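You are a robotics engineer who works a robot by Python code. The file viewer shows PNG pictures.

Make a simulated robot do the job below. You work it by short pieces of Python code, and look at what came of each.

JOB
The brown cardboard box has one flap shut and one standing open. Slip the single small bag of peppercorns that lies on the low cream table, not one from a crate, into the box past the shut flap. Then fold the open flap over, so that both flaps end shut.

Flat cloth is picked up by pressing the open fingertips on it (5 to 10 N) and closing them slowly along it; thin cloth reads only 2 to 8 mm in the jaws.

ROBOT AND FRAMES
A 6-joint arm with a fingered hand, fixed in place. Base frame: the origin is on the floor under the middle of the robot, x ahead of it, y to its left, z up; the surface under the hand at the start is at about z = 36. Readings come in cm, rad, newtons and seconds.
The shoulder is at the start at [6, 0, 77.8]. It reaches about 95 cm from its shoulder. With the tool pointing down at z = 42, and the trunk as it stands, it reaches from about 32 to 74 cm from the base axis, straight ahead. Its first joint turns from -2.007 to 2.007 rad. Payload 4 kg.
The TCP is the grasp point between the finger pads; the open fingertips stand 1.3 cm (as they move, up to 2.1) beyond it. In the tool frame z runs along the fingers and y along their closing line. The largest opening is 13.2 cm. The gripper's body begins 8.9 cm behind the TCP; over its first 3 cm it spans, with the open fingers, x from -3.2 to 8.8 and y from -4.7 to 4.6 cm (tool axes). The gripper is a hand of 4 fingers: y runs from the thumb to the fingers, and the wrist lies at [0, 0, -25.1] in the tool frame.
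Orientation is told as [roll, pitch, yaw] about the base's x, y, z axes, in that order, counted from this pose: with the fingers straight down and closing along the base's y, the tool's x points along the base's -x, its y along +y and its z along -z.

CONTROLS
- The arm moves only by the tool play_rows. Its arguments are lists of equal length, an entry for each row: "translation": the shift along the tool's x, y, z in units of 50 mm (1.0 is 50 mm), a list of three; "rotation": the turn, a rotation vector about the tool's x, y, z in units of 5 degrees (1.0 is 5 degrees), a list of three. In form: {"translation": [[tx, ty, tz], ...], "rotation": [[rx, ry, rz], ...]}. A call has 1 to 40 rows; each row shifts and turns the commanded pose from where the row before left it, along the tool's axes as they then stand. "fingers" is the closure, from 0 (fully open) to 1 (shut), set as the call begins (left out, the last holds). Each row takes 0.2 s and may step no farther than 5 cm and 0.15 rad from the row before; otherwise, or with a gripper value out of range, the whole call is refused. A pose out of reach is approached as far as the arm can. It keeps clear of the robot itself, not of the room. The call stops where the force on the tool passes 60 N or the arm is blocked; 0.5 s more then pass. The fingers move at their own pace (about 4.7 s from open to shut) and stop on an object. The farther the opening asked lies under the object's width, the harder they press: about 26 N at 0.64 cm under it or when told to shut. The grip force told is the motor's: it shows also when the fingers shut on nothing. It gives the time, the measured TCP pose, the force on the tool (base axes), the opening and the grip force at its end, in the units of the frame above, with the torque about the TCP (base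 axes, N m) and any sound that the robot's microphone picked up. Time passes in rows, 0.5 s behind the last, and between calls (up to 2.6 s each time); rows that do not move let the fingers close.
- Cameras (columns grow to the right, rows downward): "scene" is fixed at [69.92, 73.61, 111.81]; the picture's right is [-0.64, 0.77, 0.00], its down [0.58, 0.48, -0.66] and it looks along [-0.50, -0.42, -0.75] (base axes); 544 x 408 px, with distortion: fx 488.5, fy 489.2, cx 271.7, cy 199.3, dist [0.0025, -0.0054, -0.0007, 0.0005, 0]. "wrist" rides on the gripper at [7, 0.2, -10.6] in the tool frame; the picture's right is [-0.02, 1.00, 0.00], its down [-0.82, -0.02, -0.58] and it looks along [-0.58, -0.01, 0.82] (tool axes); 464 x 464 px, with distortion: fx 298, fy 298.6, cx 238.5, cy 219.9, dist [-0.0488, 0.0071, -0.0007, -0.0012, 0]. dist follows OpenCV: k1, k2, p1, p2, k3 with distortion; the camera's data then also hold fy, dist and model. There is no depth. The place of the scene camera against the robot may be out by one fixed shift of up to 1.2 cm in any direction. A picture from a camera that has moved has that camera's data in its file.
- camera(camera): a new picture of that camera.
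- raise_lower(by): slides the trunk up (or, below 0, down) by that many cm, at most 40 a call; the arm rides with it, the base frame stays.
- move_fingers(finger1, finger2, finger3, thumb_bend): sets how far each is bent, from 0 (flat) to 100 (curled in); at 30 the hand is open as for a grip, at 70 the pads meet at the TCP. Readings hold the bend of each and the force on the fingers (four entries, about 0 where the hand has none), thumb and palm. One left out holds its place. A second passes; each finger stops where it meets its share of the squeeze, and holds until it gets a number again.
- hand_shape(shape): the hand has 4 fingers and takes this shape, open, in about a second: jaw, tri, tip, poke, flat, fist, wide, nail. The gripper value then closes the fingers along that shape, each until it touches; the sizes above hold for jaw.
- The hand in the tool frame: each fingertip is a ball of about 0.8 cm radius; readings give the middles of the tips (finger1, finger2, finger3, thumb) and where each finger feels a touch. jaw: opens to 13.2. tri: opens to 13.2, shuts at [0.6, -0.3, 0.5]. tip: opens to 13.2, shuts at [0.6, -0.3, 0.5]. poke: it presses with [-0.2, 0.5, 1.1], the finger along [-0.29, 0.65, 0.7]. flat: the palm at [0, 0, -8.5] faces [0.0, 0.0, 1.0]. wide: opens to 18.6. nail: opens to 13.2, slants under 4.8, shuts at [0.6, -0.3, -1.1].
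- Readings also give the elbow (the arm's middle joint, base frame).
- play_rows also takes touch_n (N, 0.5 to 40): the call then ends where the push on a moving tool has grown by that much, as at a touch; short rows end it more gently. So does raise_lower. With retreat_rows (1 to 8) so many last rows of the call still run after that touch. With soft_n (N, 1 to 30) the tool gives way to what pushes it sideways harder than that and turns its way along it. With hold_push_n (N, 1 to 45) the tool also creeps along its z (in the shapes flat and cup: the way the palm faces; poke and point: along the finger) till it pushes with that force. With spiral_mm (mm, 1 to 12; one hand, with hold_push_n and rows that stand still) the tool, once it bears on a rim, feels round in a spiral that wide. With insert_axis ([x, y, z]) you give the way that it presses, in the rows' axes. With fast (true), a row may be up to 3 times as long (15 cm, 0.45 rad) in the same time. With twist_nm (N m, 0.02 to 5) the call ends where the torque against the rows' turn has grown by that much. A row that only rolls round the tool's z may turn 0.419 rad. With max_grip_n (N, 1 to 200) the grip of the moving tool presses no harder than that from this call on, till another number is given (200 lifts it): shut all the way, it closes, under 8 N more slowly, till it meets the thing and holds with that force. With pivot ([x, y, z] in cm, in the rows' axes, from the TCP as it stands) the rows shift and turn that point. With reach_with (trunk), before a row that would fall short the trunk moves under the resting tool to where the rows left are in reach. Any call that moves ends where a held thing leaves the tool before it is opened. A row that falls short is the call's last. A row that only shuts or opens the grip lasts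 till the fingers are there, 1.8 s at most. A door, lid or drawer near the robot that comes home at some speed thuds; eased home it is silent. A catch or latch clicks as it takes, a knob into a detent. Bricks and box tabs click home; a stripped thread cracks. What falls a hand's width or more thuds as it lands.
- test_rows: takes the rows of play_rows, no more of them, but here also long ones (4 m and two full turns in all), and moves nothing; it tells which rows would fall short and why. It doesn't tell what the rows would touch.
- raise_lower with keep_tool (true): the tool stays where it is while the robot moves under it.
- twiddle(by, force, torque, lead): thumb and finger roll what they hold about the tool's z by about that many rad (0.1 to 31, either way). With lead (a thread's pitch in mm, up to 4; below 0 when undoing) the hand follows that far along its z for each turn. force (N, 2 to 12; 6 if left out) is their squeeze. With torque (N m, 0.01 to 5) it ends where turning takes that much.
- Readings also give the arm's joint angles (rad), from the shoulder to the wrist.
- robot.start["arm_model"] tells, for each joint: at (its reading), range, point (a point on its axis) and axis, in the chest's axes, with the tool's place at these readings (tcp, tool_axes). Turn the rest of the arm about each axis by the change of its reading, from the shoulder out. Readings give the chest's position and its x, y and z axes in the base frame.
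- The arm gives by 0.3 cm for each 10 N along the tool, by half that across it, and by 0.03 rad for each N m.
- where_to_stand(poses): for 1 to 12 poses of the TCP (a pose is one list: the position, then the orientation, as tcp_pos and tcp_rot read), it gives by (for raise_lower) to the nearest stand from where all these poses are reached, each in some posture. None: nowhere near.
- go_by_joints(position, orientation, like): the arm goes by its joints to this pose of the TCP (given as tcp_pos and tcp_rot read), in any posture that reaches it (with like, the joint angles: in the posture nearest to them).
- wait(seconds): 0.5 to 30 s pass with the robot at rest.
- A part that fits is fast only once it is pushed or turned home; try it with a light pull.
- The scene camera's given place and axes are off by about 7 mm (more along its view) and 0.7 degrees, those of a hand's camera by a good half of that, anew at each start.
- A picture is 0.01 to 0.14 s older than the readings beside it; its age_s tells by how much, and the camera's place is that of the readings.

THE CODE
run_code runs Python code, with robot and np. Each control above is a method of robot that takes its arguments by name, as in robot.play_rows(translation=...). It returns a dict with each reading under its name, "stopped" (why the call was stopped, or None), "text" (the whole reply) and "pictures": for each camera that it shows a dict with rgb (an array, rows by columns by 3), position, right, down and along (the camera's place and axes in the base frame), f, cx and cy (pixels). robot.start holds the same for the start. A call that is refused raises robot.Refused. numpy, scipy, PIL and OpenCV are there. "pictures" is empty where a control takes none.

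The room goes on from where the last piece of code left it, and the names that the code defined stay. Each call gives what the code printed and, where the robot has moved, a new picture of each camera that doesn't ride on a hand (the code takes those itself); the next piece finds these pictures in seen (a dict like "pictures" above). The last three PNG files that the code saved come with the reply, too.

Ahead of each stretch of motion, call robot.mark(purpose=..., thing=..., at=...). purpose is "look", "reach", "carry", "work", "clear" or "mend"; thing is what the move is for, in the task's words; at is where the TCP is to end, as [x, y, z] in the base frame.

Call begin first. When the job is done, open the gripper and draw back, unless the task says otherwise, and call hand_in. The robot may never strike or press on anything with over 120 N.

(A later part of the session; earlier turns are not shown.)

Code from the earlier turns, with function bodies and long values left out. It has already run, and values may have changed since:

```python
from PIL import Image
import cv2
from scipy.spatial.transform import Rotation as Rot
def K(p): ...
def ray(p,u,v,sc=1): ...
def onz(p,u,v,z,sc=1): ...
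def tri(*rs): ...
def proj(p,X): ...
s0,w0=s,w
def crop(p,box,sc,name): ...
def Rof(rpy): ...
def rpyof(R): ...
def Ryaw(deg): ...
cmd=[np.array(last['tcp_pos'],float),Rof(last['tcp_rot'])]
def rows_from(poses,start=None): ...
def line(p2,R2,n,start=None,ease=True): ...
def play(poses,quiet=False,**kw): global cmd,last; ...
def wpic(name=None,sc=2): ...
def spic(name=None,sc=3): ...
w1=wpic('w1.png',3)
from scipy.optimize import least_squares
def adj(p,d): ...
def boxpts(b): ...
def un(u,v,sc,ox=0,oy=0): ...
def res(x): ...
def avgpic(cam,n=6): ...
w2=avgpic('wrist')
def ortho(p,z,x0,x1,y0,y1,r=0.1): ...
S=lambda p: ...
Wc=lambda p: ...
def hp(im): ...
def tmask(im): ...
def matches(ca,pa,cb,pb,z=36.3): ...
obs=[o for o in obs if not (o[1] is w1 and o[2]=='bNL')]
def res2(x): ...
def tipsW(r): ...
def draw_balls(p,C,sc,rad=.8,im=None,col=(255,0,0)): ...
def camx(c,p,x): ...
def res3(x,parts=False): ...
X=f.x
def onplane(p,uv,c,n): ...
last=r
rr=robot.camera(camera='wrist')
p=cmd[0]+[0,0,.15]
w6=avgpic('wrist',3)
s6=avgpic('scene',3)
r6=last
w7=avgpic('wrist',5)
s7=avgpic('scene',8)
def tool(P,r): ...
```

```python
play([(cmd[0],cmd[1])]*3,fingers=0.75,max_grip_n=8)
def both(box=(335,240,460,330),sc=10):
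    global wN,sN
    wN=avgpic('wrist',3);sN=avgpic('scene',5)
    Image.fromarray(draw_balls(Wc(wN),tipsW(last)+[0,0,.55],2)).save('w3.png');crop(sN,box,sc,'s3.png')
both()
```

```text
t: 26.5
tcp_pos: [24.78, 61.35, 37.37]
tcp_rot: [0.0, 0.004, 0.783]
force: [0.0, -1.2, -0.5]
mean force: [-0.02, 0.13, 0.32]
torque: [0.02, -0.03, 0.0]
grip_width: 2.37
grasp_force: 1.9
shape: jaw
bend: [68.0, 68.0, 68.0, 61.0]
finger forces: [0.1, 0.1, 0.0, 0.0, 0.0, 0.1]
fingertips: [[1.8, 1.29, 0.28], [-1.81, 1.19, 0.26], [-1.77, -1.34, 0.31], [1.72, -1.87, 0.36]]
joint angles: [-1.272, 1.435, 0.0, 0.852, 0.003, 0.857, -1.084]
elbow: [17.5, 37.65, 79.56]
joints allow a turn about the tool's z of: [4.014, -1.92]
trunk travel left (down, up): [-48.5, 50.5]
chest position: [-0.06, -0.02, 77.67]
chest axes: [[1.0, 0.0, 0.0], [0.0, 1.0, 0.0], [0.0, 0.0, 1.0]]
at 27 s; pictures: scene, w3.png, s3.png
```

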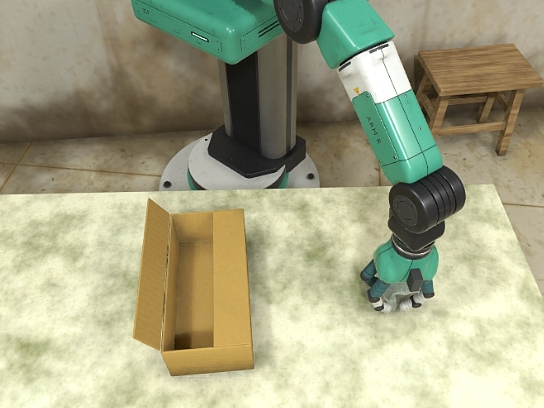

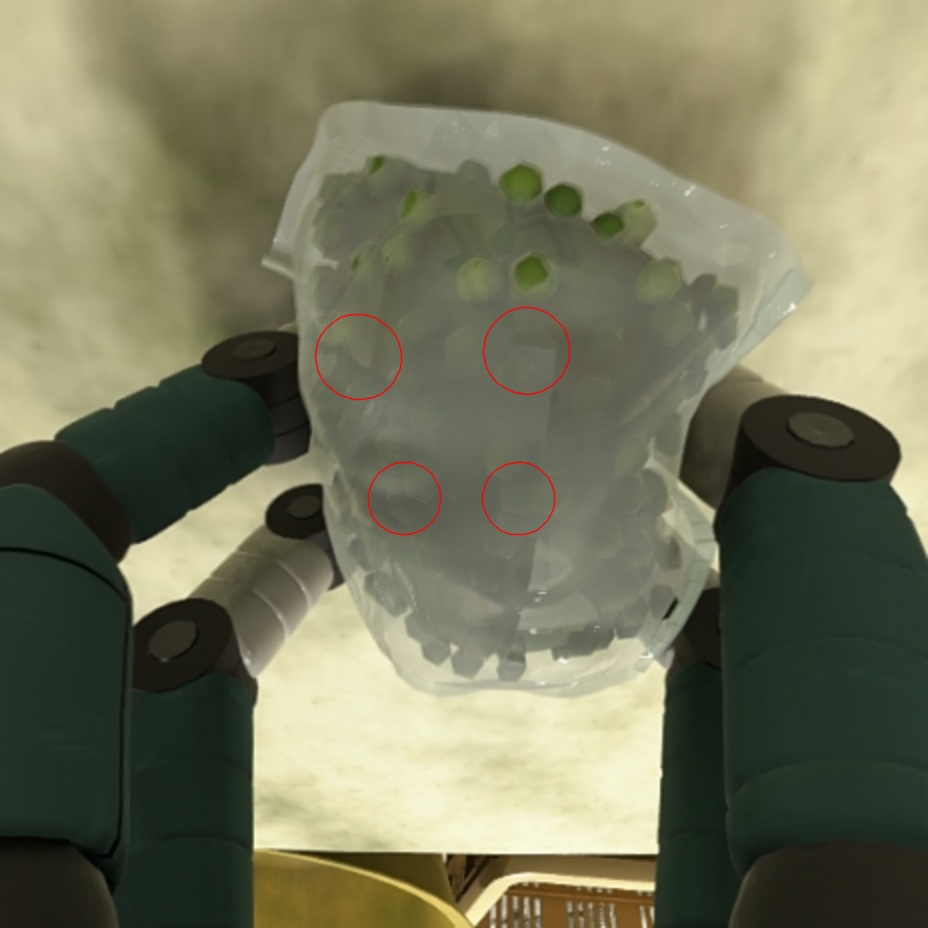

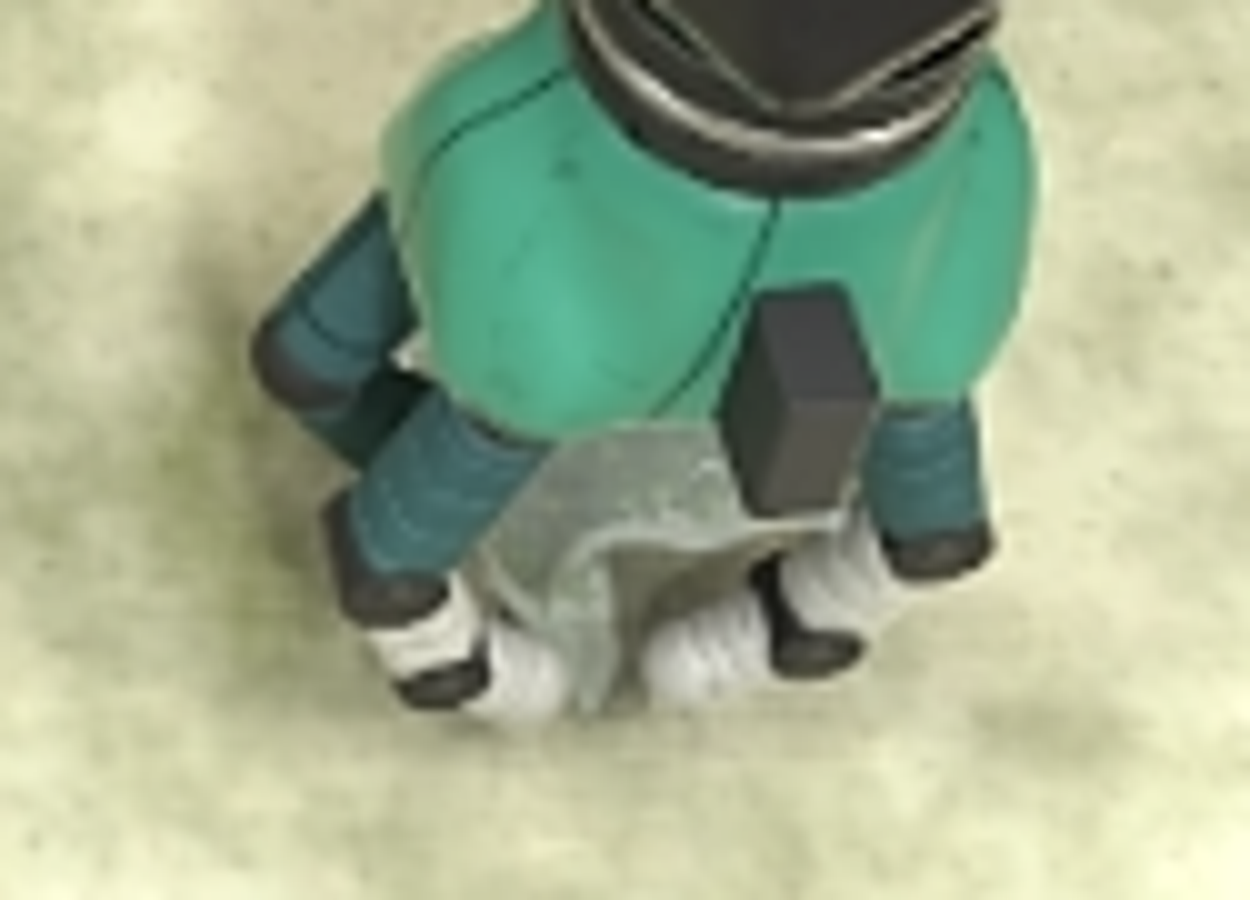

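```python
play([(cmd[0],cmd[1])]*2,fingers=1.0,max_grip_n=10)
BO=np.array([X[0],X[1],35.95]);a=X[3]
BV=np.array([np.cos(a),np.sin(a),0]);BU=np.array([-np.sin(a),np.cos(a),0]);BZ=np.array([0,0,1.])
def BX(u,v,z): return BO+u*BU+v*BV+z*BZ
def inB(P): return np.array([(P-BO)@BU,(P-BO)@BV,(P-BO)@BZ])
robot.mark(purpose='carry',thing='small bag of peppercorns',at=BX(3.8,12.85,3).tolist())
play(line(cmd[0]+[.5,-1,7],Ryaw(42),6))
both((325,190,485,330),8)
```

```text
t: 30.9
tcp_pos: [24.78, 61.35, 37.37]
tcp_rot: [0.0, 0.004, 0.783]
force: [0.5, -0.2, -0.5]
mean force: [0.2, -0.02, 0.59]
torque: [0.02, 0.02, 0.03]
grip_width: 1.35
grasp_force: 9.9
shape: jaw
bend: [72.0, 71.0, 70.0, 65.0]
finger forces: [0.1, 0.1, 0.0, 0.0, 0.0, 0.1]
fingertips: [[1.74, 0.55, 0.12], [-1.87, 0.84, 0.27], [-1.82, -0.89, 0.33], [1.83, -1.27, 0.4]]
joint angles: [-1.272, 1.435, 0.0, 0.852, 0.003, 0.857, -1.084]
elbow: [17.5, 37.65, 79.56]
joints allow a turn about the tool's z of: [4.014, -1.92]
trunk travel left (down, up): [-48.5, 50.5]
chest position: [-0.06, -0.02, 77.67]
chest axes: [[1.0, 0.0, 0.0], [0.0, 1.0, 0.0], [0.0, 0.0, 1.0]]
t: 32.7
tcp_pos: [25.33, 60.41, 44.49]
tcp_rot: [0.004, -0.003, 0.737]
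force: [0.4, -0.5, -0.7]
torque: [0.02, -0.02, -0.03]
grip_width: 0.89
grasp_force: 10.7
shape: jaw
bend: [72.0, 70.0, 70.0, 66.0]
finger forces: [0.1, 0.0, 0.0, 0.1, 0.1, 0.0]
fingertips: [[1.79, 0.54, 0.21], [-1.82, 0.79, 0.43], [-1.74, -0.97, 0.59], [1.82, -1.24, 0.49]]
joint angles: [-1.26, 1.253, 0.0, 1.035, 0.003, 0.852, -1.052]
elbow: [17.64, 36.39, 86.5]
joints allow a turn about the tool's z of: [4.014, -1.92]
trunk travel left (down, up): [-48.5, 50.5]
chest position: [-0.06, -0.02, 77.67]
chest axes: [[1.0, 0.0, 0.0], [0.0, 1.0, -0.0001], [0.0, 0.0001, 1.0]]
at 33 s; pictures: scene, w3.png, s3.png
```

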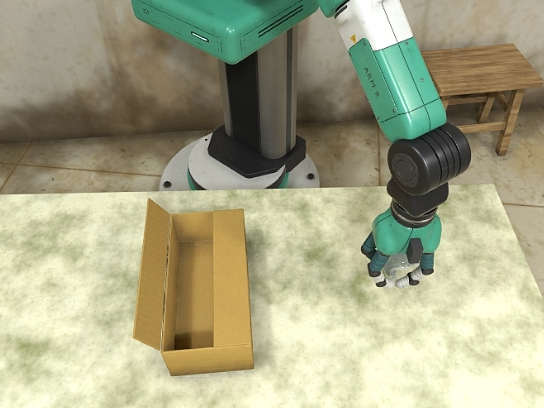

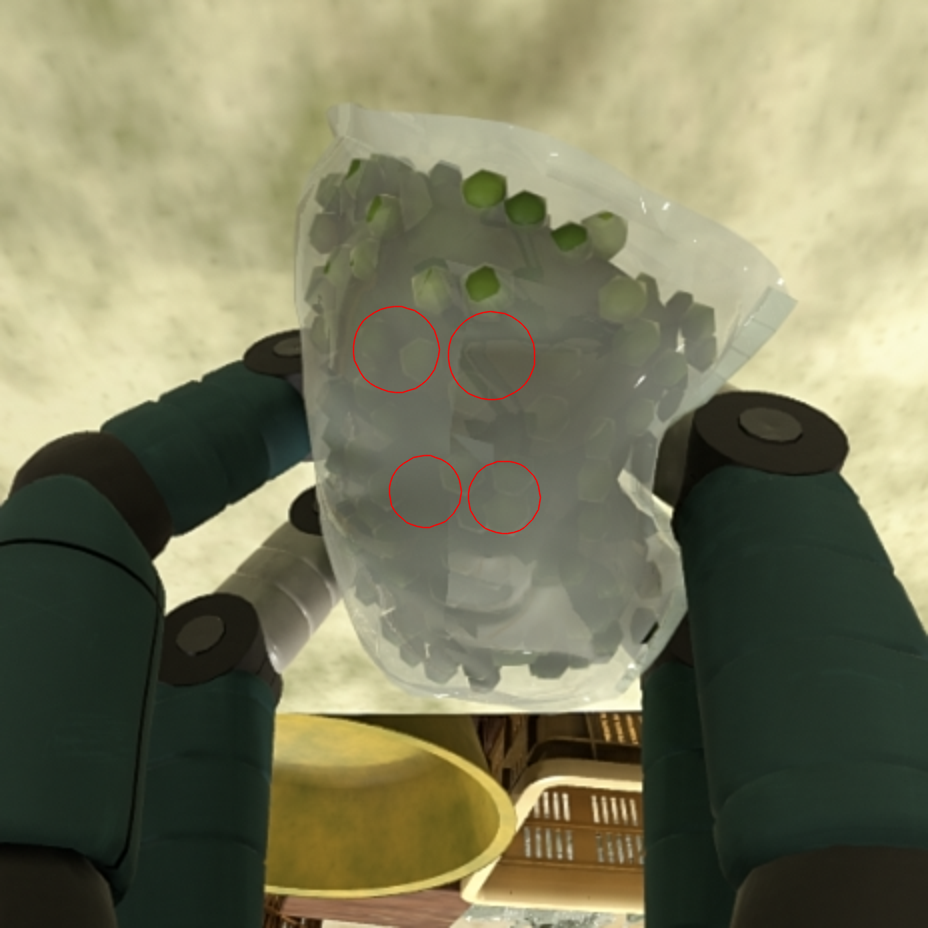

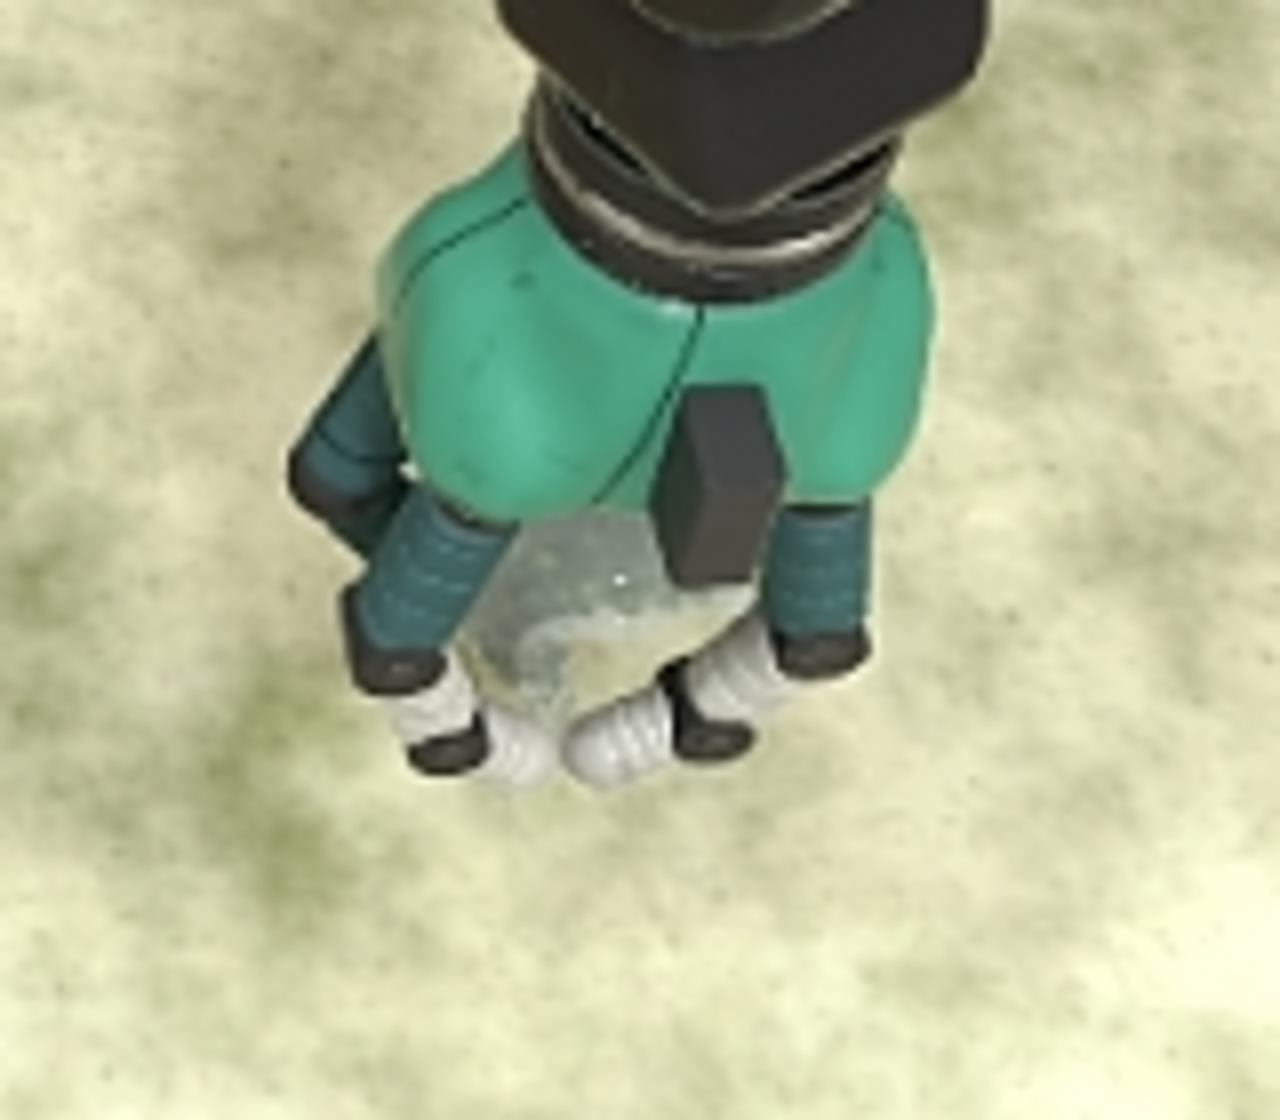

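```python
def Rlean(th,yaw=-45): return Rot.from_rotvec(-BV*np.radians(th)).as_matrix()@Ryaw(yaw)
ps=line(BX(6.5,12.85,17),Rlean(12),15)
n=len(ps)
ps=[(p+BZ*3.0*np.sin(np.pi*(i+1)/n),R) for i,(p,R) in enumerate(ps)]
T,Q=rows_from(ps);print(robot.test_rows(translation=T,rotation=Q)['text'])
play(ps)
both((110,130,290,390),5); r8=last;w8,s8=wN,sN
```

```text
every row is in reach
fingertips at the last pose, as now bent (base frame): [[43.2, 38.9, 52.6], [46.0, 36.6, 53.1], [44.8, 35.4, 53.0], [42.1, 37.6, 52.3]]
t: 38.6
tcp_pos: [44.04, 37.42, 53.08]
tcp_rot: [-0.001, -0.214, -0.784]
force: [0.2, 0.4, -0.9]
torque: [-0.02, -0.01, -0.01]
grip_width: 0.81
grasp_force: 10.1
shape: jaw
bend: [73.0, 72.0, 72.0, 66.0]
finger forces: [0.1, 0.0, 0.0, 0.1, 0.0, 0.1]
fingertips: [[1.85, 0.28, 0.16], [-1.8, 0.45, 0.3], [-1.9, -0.53, 0.36], [1.82, -1.24, 0.49]]
joint angles: [-0.874, 0.888, 0.0, 1.611, -0.337, 0.688, 0.353]
elbow: [27.03, 24.84, 99.48]
joints allow a turn about the tool's z of: [2.618, -3.316]
trunk travel left (down, up): [-48.5, 50.5]
chest position: [-0.06, -0.01, 77.67]
chest axes: [[1.0, 0.0, -0.0001], [0.0, 1.0, -0.0001], [0.0001, 0.0001, 1.0]]
at 39 s; pictures: scene, w3.png, s3.png
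```

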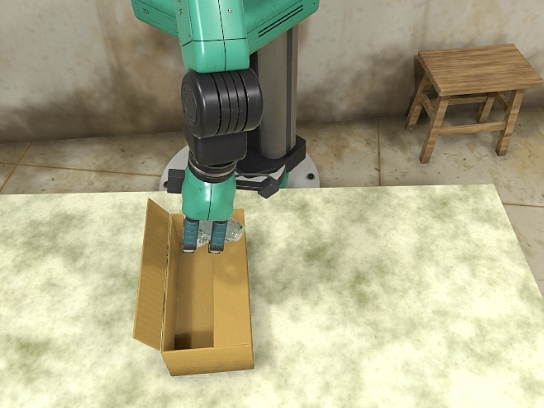

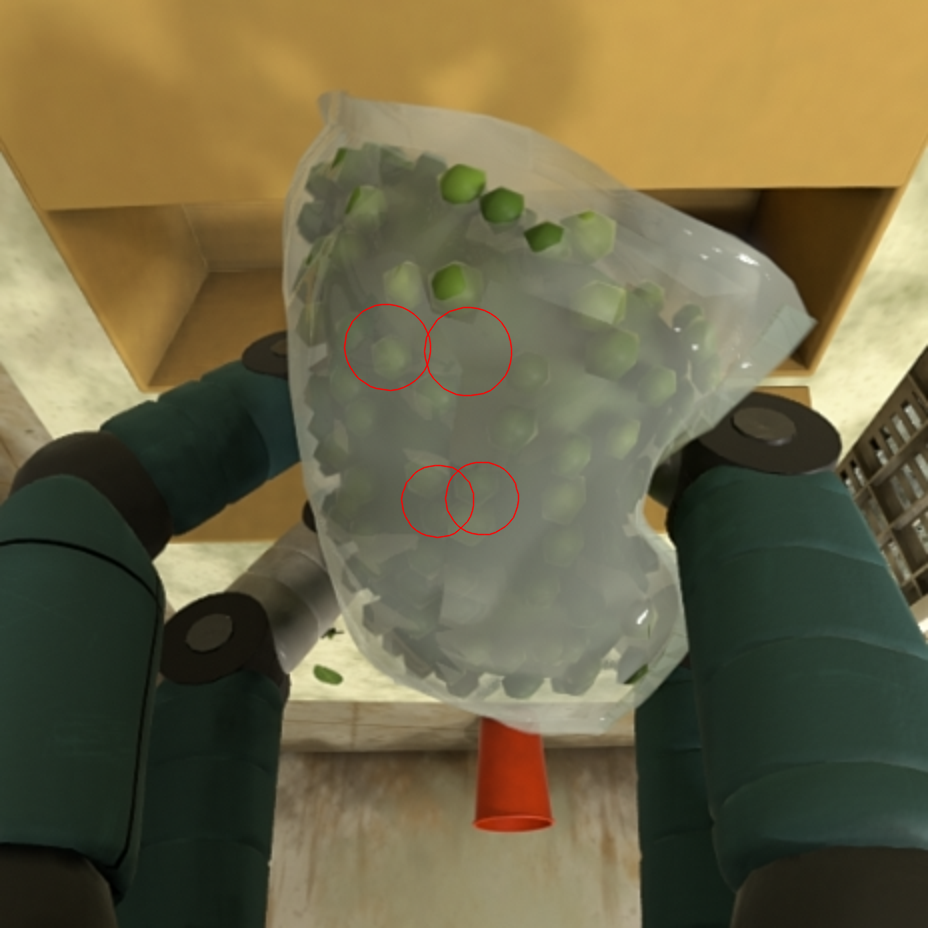

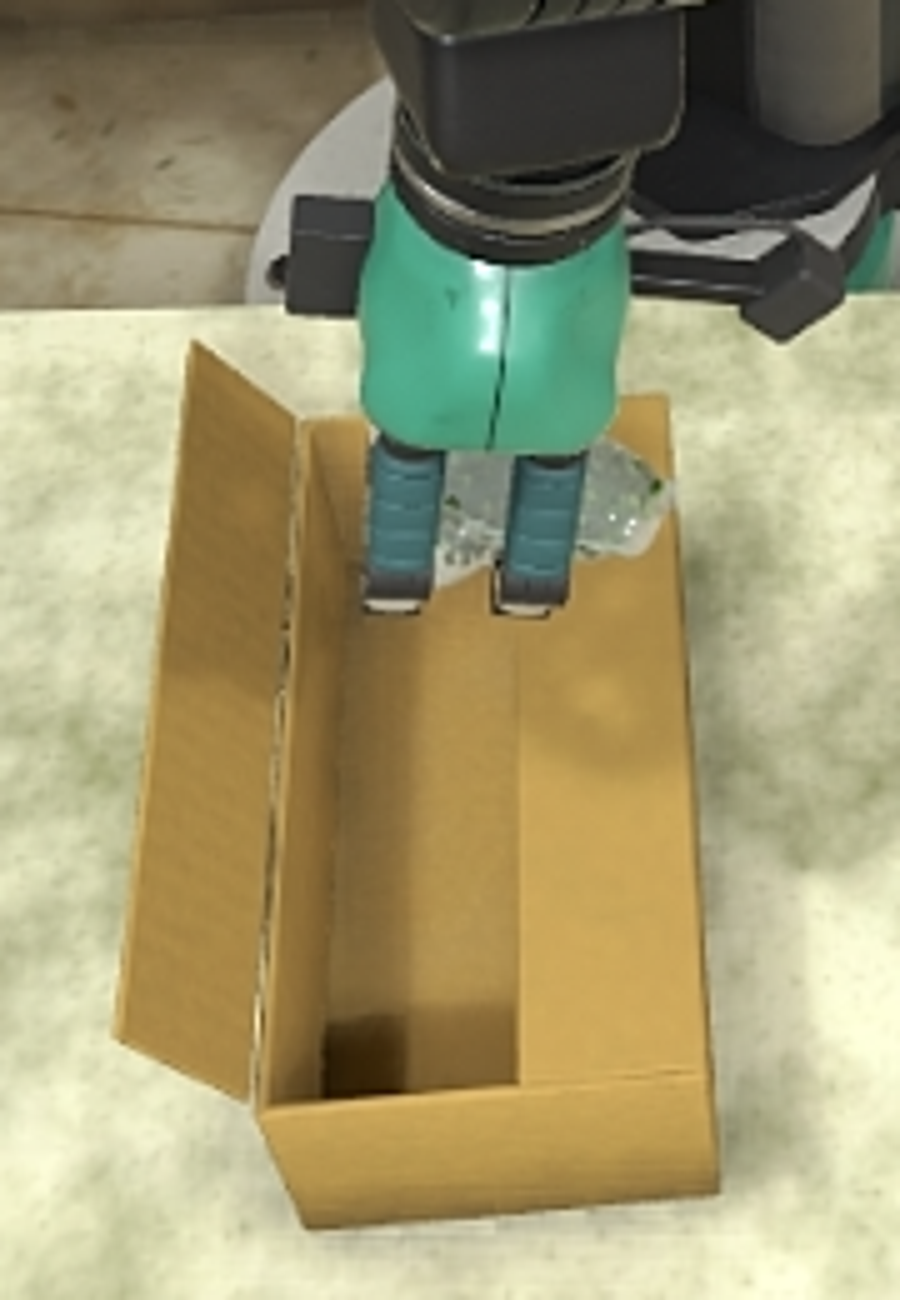

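```python
w8=avgpic('wrist',4);s8=avgpic('scene',10)
crop(s8,(160,160,290,265),11,'s3.png');Image.fromarray(w8['rgb']).resize((928,928),Image.LANCZOS).save('w3.png')
P=boxpts(X[:13])
for n in ('sN','sF','tNL','tFL','hF'): print(n,(proj(Wc(w8),P[n])[0]+.5)*2-.5)
for n,q,z in [('sN',(47,211),X[2]+X[8]),('sF',(899,186),X[2]+X[8]),('tNL',(141,394),X[2]+X[6]),('tFL',(815,374),X[2]+X[6])]: print(n,inB(onz(Wc(w8),*q,z,2)))
```

```text
sN [ 39.899 216.73 ]
sF [894.102 194.168]
tNL [139.62  397.283]
tFL [807.705 381.473]
hF [801.438 391.812]
sN [7.625 0.613 9.155]
sF [ 7.706 25.439  9.155]
tNL [0.169 0.132 9.033]
tFL [ 0.377 25.848  9.033]
at 39 s; pictures: s3.png, w3.png
```

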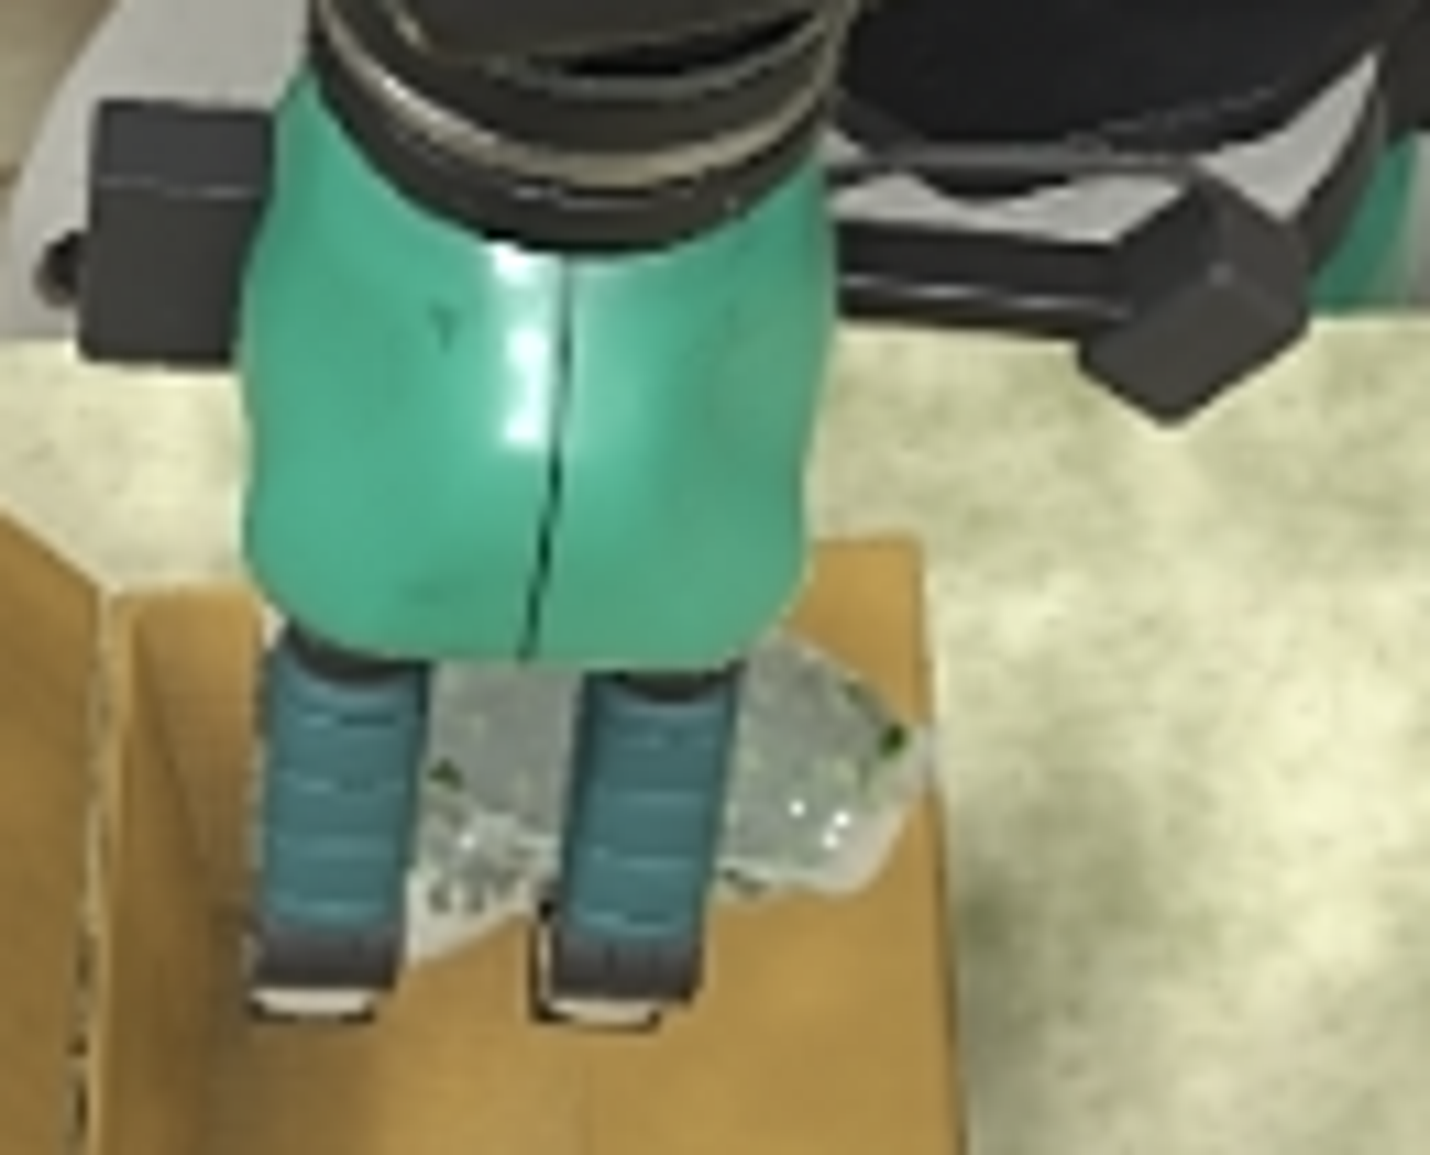

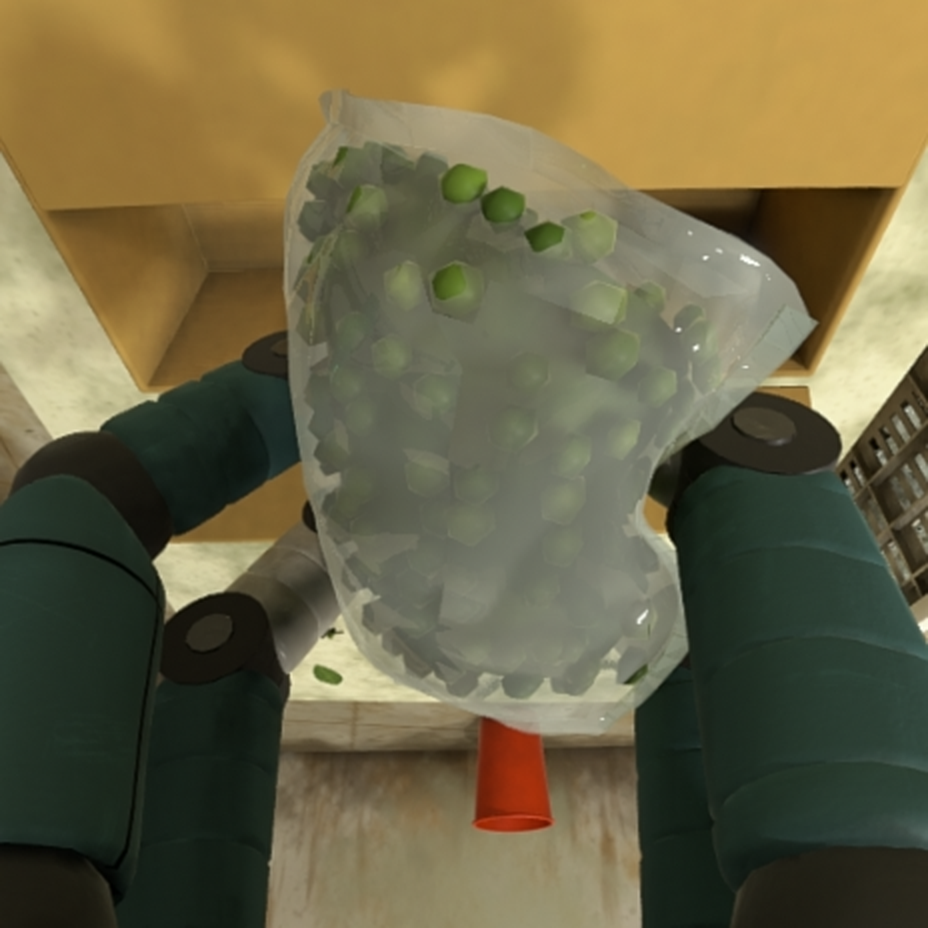

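```python
for n,a,b in [('green',(891,738),(464,184)),('green2',(891,742),(503,205)),('g3',(855,695),(450,282)),('toe',(938,750),(440,108)),('toe2',(938,750),(500,122)),('NRc',(850,890),(816,322)),('NRedge',(885,850),(730,240)),('p1',(445,772),(638,673)),('top',(785,635),(390,355))]:
    P_,e=tri(ray(S(s8),*un(*a,11,160,160)),ray(Wc(w8),*b,2));print(n,tool(P_,r8),round(e[0],2))
R8=Rof(r8['tcp_rot']);p8=np.array(r8['tcp_pos'])+[0,0,.62]
for n,a,y in [('camlow',(1168,425),1.4),('camout',(1310,320),1.4),('blk',(78,360),.8),('blk2',(97,182),.8),('pipL',(252,950),5.5),('pipR',(703,960),5.5),('dipL',(248,1015),3),('dipR',(660,1020),3),('palmL',(243,540),4),('palmR',(805,560),4)]:
    print(n,tool(onplane(S(s8),un(*a,11,160,160),p8+R8[:,1]*y,R8[:,1]),r8))
print(inB(np.array(r8['tcp_pos'])))
```

```text
green [ 5.42   0.317 -3.637] 0.19
green2 [ 5.329  0.679 -4.021] 0.17
g3 [ 4.782  0.184 -4.327] 0.13
toe [ 6.072  0.141 -3.284] 0.14
toe2 [ 5.981  0.67  -3.928] 0.18
NRc [ 4.51   3.536 -4.684] 0.08
NRedge [ 5.1    2.685 -4.389] 0.15
p1 [-0.519  2.432 -4.998] 0.18
top [ 3.956 -0.559 -4.358] 0.27
camlow [  7.366   1.4   -11.352]
camout [  8.678   1.4   -13.339]
blk [ -5.351   0.8   -10.503]
blk2 [ -5.262   0.8   -13.484]
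pipL [-2.885  5.5   -5.576]
pipR [ 2.423  5.5   -5.808]
dipL [-2.714  3.    -0.759]
dipR [ 2.515  3.    -1.061]
palmL [ -3.395   4.    -11.233]
palmR [  2.905   4.    -11.504]
[ 6.641 12.719 17.13 ]
at 39 s; pictures: none, as the robot has not moved
```

```python
def dens(poly,step=.1):
    out=[]
    for a,b in zip(poly[:-1],poly[1:]):
        a,b=np.array(a,float),np.array(b,float);n=max(2,int(np.linalg.norm(b-a)/step));out+=list(a+(b-a)*np.linspace(0,1,n)[:,None])
    return np.array(out)
arc=[(-1.8-.88*np.cos(t),.4+.88*np.sin(t)) for t in np.linspace(0,np.pi/2,6)]
hard=np.array([(-3.5,-18),(-3.5,-13.8),(-5.3,-13.8),(-5.3,-10.3),(-3.3,-10.3),(-3.3,-9),(-2.75,-8.5)]+arc+[(-x,z) for x,z in arc[::-1]]+[(2.75,-8.5),(3.3,-9),(3.3,-11.5),(6,-11.3),(7.4,-10),(8.9,-11.8),(8.9,-14),(3.5,-14),(3.5,-18)],np.float32)
soft=np.array([(0,-5.3),(2.7,-5.2),(4.7,-4.8),(6.2,-3.9),(6.35,-3.2),(6.2,-1),(5.8,1),(2.7,1.2),(0,1)],np.float32)
wall=dens([(.3,.4),(.3,8.4),(-.2,8.75),(-2.9,13.4)]);shut=dens([(12.5,8.2),(7.46,8.2),(7.46,8.52),(12.85,8.52),(12.85,0)])
def clr(poly,pts,u0,h0,th):
    c,s_=np.cos(np.radians(th)),np.sin(np.radians(th));du=pts[:,0]-u0;dh=pts[:,1]-h0
    x=du*c-dh*s_;z=-du*s_-dh*c
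    return min(-cv2.pointPolygonTest(poly,(float(a),float(b)),True) for a,b in zip(x,z))
def rep(u,h,th): return np.round([clr(hard,wall,u,h,th),clr(hard,shut,u,h,th),clr(soft,wall,u,h,th),clr(soft,shut,u,h,th)],2)
for th in (50,55,60,65,70):
    print('th',th)
    for h in (14,13,12,11,10,9.5,9,8.5,8):
        b=max(((min(rep(u,h,th)-[.25,.25,0,0]),u) for u in np.arange(-1,3.5,.1)))
        print('  ',h,round(b[1],1),rep(b[1],h,th))
```

```text
th 50
   14 1.2 [2.28 5.53 2.86 2.  ]
   13 1.0 [1.6  4.88 2.19 1.31]
   12 0.8 [0.92 4.24 1.51 0.62]
   11 0.6 [0.25 3.24 0.77 0.06]
   10 0.8 [-0.08  2.27  0.34 -0.24]
   9.5 1.0 [-0.16  1.83  0.21 -0.36]
   9 1.2 [-0.24  1.46  0.14 -0.48]
   8.5 1.5 [-0.3   1.1   0.44 -0.54]
   8 1.8 [-0.39  0.52  0.73 -0.57]
th 55
   14 0.9 [2.18 5.18 2.59 1.96]
   13 0.7 [1.49 4.16 1.82 1.21]
   12 0.5 [0.81 3.15 1.04 0.59]
   11 0.6 [0.39 2.16 0.59 0.11]
   10 0.9 [ 0.13  1.25  0.34 -0.12]
   9.5 1.1 [ 0.01  0.95  0.25 -0.28]
   9 1.3 [-0.12  0.9   0.18 -0.31]
   8.5 1.6 [-0.16  0.62  0.48 -0.38]
   8 1.9 [-0.2   0.04  0.78 -0.46]
th 60
   14 0.6 [2.04 4.03 1.98 1.83]
   13 0.4 [1.37 3.01 1.26 1.18]
   12 0.4 [0.87 2.03 0.71 0.59]
   11 0.8 [0.48 1.12 0.58 0.17]
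   10 1.0 [ 0.13  0.52  0.33 -0.04]
   9.5 1.2 [ 0.05  0.71  0.29 -0.12]
   9 1.5 [ 0.06  0.67  0.35 -0.24]
   8.5 1.7 [-0.02  0.14  0.53 -0.27]
   8 1.7 [-0.27 -0.29  0.53 -0.11]
th 65
   14 0.6 [1.89 2.88 1.58 1.63]
   13 0.5 [1.3  1.89 1.01 0.95]
   12 0.6 [0.89 0.95 0.62 0.65]
   11 1.0 [0.49 0.34 0.58 0.15]
   10 1.2 [0.21 0.54 0.41 0.03]
   9.5 1.4 [ 0.18  0.73  0.42 -0.05]
   9 1.6 [ 0.15  0.19  0.43 -0.12]
   8.5 1.5 [-0.15 -0.23  0.29  0.09]
   8 1.3 [-0.54 -0.6   0.09  0.46]
th 70
   14 0.8 [1.92 1.79 1.34 1.32]
   13 1.0 [1.59 0.92 1.12 0.66]
   12 1.3 [1.28 0.38 0.99 0.18]
   11 1.3 [0.59 0.38 0.67 0.05]
   10 1.4 [0.3  0.48 0.5  0.09]
   9.5 1.5 [0.22 0.23 0.46 0.07]
   9 1.3 [-0.14 -0.17  0.13  0.34]
   8.5 1.1 [-0.49 -0.57 -0.11  0.66]
   8 0.8 [-0.95 -0.94 -0.35  1.1 ]
at 39 s; pictures: none, as the robot has not moved
```

```python
def path2d(keys,n,v=12.85):
    from scipy.interpolate import PchipInterpolator
    k=np.array(keys,float);d=np.r_[0,np.cumsum(np.linalg.norm(np.diff(k,axis=0)*[1,1,.15],axis=1))];d/=d[-1]
    f=PchipInterpolator(d,k);t=np.arange(1,n+1)/n;t=.5*t+.5*(3*t*t-2*t**3)
    q=f(t);return [(BX(u,v,h),Rlean(th)) for u,h,th in q],q
ps,q=path2d([(6.5,17,12),(2.0,15,43),(1.0,12.2,55)],14)
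print(np.min([rep(*k) for k in q],0))
T,Q=rows_from(ps+[(BX(1.3,12.85,10),Rlean(62))]);t=robot.test_rows(translation=T,rotation=Q)['text'];print(t)
if t.startswith('every row'):
    play(ps)
    both((120,170,330,385),6); r9=last;w9,s9=wN,sN;print(inB(np.array(last['tcp_pos'])))
```

```text
[1.34 3.4  1.55 0.37]
every row is in reach
fingertips at the last pose, as now bent (base frame): [[47.6, 34.4, 44.4], [49.0, 33.3, 47.6], [48.3, 32.6, 47.6], [46.6, 33.1, 44.3]]
t: 42.0
tcp_pos: [48.11, 33.49, 48.33]
tcp_rot: [0.006, -0.957, -0.787]
force: [-0.6, -0.9, -0.1]
torque: [-0.05, -0.05, -0.01]
grip_width: 0.8
grasp_force: 10.3
shape: jaw
bend: [72.0, 72.0, 72.0, 66.0]
finger forces: [0.0, 0.0, 0.0, 0.0, 0.0, 0.0]
fingertips: [[1.9, 0.51, 0.2], [-1.8, 0.45, 0.3], [-1.9, -0.53, 0.36], [1.82, -1.24, 0.49]]
joint angles: [-1.051, 1.223, 0.0, 1.429, -1.045, 1.152, 1.054]
elbow: [24.84, 32.93, 87.4]
joints allow a turn about the tool's z of: [1.92, -4.014]
trunk travel left (down, up): [-48.5, 50.5]
chest position: [-0.06, -0.03, 77.67]
chest axes: [[1.0, 0.0, 0.0], [0.0, 1.0, 0.0001], [0.0, -0.0001, 1.0]]
[ 0.984 12.814 12.38 ]
at 43 s; pictures: scene, w3.png, s3.png
```

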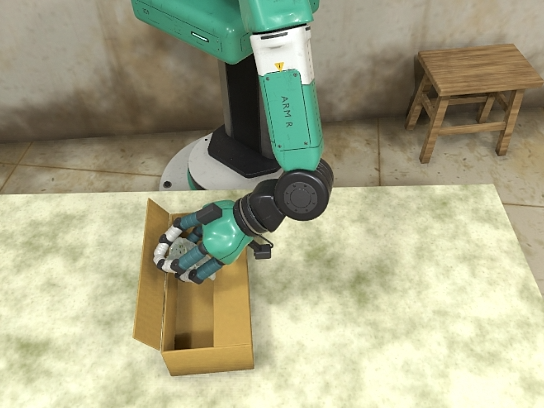

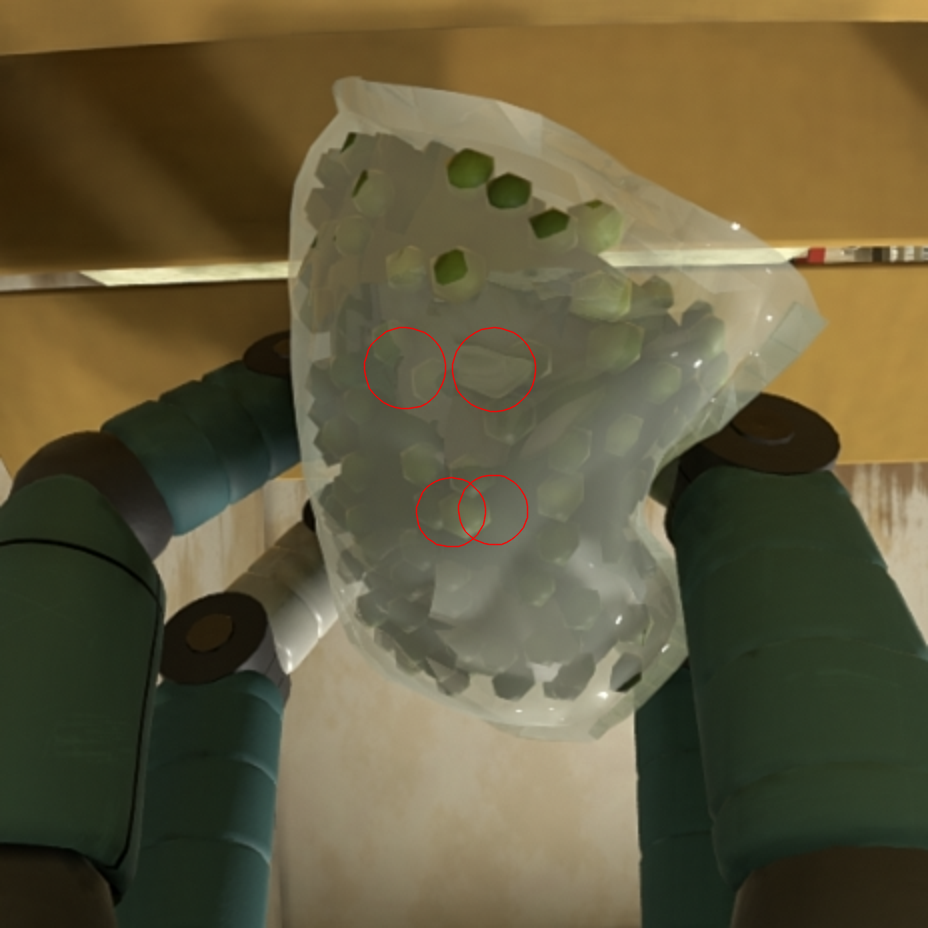

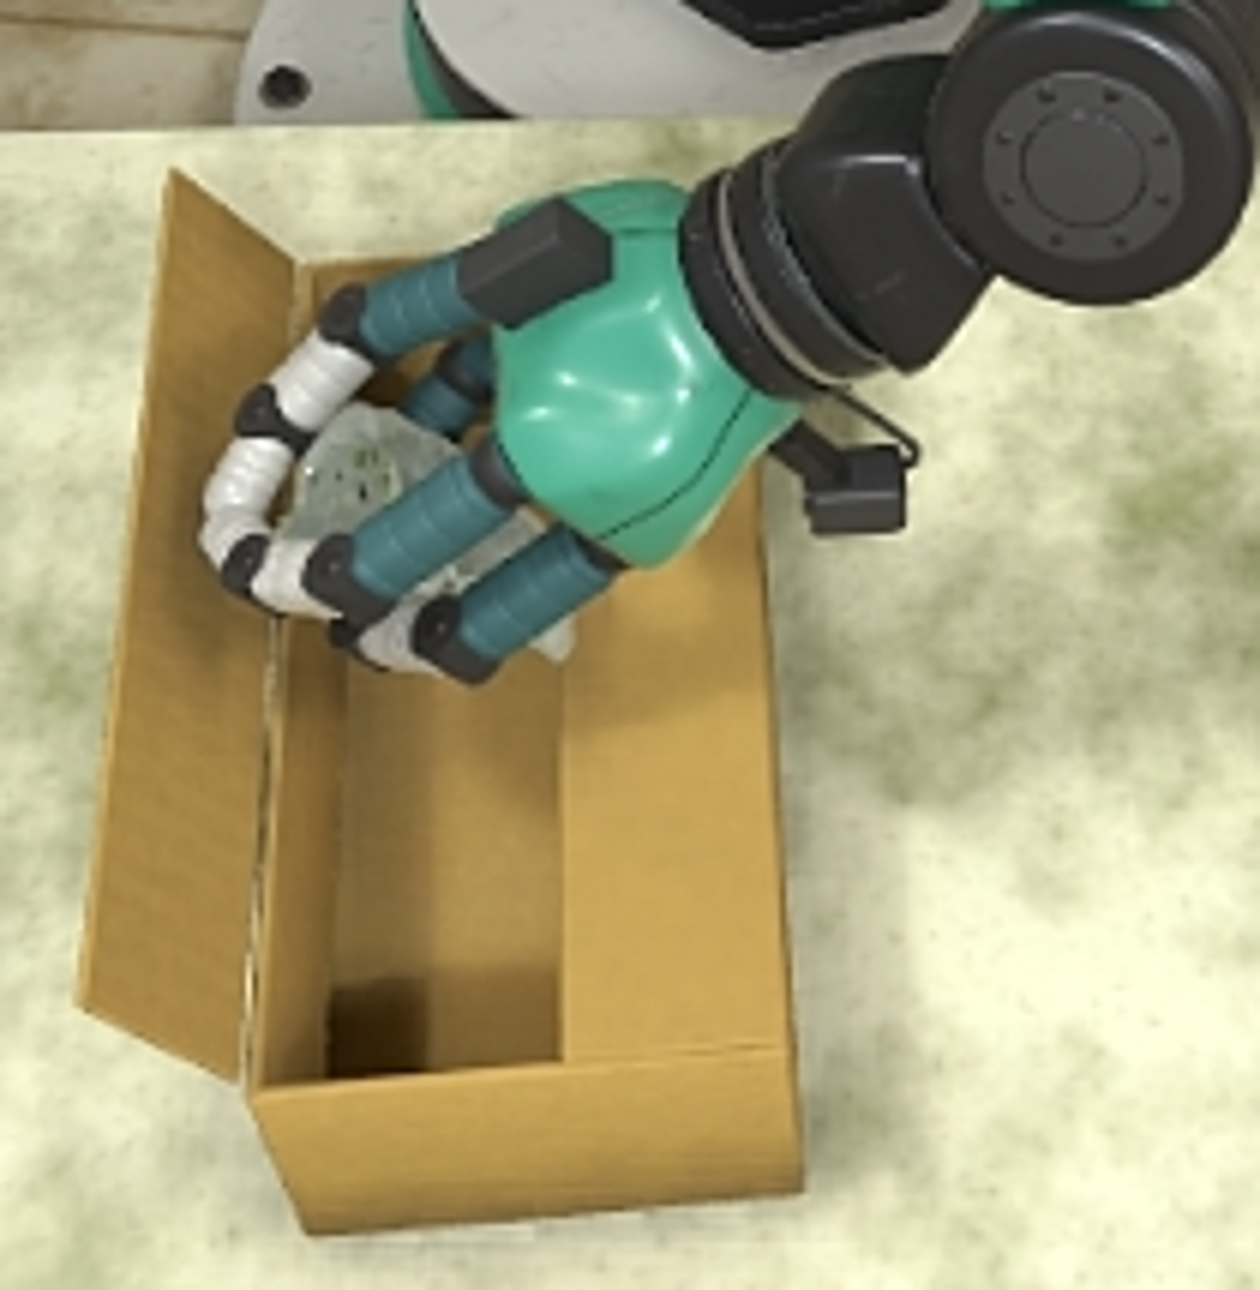

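```python
w9=avgpic('wrist',4);s9=avgpic('scene',10)
for n,uv in dict(sN=(47,211),sF=(899,186),tNL=(141,394),tFL=(815,374),hF=(808,386)).items(): obs.append(('w',w8,n,un(*uv,2)))
wl=[w0,w1,w2,w8]
def res4(x): return np.r_[res3(x),x[25]/.05,(x[2]-35.95)/.06]
f=least_squares(res4,np.r_[X,np.zeros(6)][:50]);Xold=X;X=f.x
print(X[:13],np.degrees(X[3]));print(X[13:19],X[19:25],X[25]);print(X[26:].reshape(-1,6))
for q_ in res3(X,True): print(np.sqrt(np.mean(q_**2)))
P=boxpts(X[:13])
for n in P: print(n,inB(P[n]))
def tool(P,r): return Rof(r['tcp_rot']).T@(P-np.array(r['tcp_pos']))
for n,a,b in [('NRc',(558,662),(829,323)),('NRe',(578,630),(760,245)),('p1',(455,577),(628,680))]:
    P_,e=tri(ray(S(s9),*un(*a,6,120,170)),ray(Wc(w9),*b,2));print(n,tool(P_,r9),inB(P_),round(e[0],2))
for n,a,b in [('green',(891,738),(464,184)),('g3',(855,695),(450,282)),('toe',(938,750),(440,108)),('toe2',(938,750),(500,122)),('NRc',(850,890),(816,322)),('NRedge',(885,850),(730,240)),('p1',(445,772),(638,673)),('top',(785,635),(390,355))]:
    P_,e=tri(ray(S(s8),*un(*a,11,160,160)),ray(Wc(w8),*b,2));print(n,tool(P_,r8),round(e[0],2))
im=draw_balls(Wc(w9),tipsW(r9),2)
for a,b in [('sN','sF'),('tNL','tFL'),('hN','hF'),('pN','pF')]:
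    L=P[a]+(P[b]-P[a])*np.linspace(.25,.75,20)[:,None]
    cv2.polylines(im,[np.round((proj(Wc(w9),L)+.5)*2-.5).astype(np.int32)],False,(0,0,255),1,cv2.LINE_AA)
Image.fromarray(im).save('w3.png')
Image.fromarray(draw_balls(S(s9),tipsW(r9),10)[1950:2950,1400:2800]).save('s3.png')
```

```text
[39.77  23.741 35.982  0.787 25.776 12.828  8.451  7.405  8.466 -2.931
 13.398 -0.234  8.783] 45.10514635715641
[ 0.273  0.647  0.847  0.004 -0.014  0.007] [ 0.252 -0.348  0.699 -0.003  0.002  0.004] 0.010643412998252876
[[ 0.011 -0.037 -0.007 -0.    -0.    -0.   ]
 [-0.031  0.081 -0.028 -0.002  0.001 -0.001]
 [ 0.204 -0.06   0.057 -0.001  0.002 -0.   ]
 [-0.098  0.065  0.017  0.    -0.001  0.002]]
0.7484322860962492
0.31168506819260283
0.5756021332872711
0.8655441855232638
tNL [-0.001  0.022  8.483]
tNR [12.827  0.01   8.483]
tFL [ 0.024 25.798  8.483]
tFR [12.852 25.785  8.483]
bNL [-0.001  0.022  0.032]
bNR [12.827  0.01   0.032]
bFL [ 0.024 25.798  0.032]
bFR [12.852 25.785  0.032]
sN [7.404 0.315 8.498]
sF [ 7.428 25.491  8.498]
pN [-2.932  0.325 13.431]
pF [-2.907 25.501 13.431]
hN [-0.235  0.322  8.815]
hF [-0.211 25.498  8.815]
NRc [ 4.717  3.437 -4.849] [ 7.673 16.238 11.328] 0.02
NRe [ 5.396  2.412 -5.055] [ 8.23  15.213 10.889] 0.18
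p1 [ 0.425  2.501 -5.264] [ 5.538 15.295 15.073] 0.55
green [ 5.347  0.338 -3.739] 0.12
g3 [ 4.714  0.214 -4.456] 0.06
toe [ 6.     0.157 -3.366] 0.07
toe2 [ 5.908  0.686 -4.008] 0.11
NRc [ 4.436  3.558 -4.777] 0.01
NRedge [ 5.026  2.707 -4.476] 0.08
p1 [-0.569  2.447 -5.111] 0.12
top [ 3.896 -0.517 -4.511] 0.2
at 47 s; pictures: w3.png, s3.png
```

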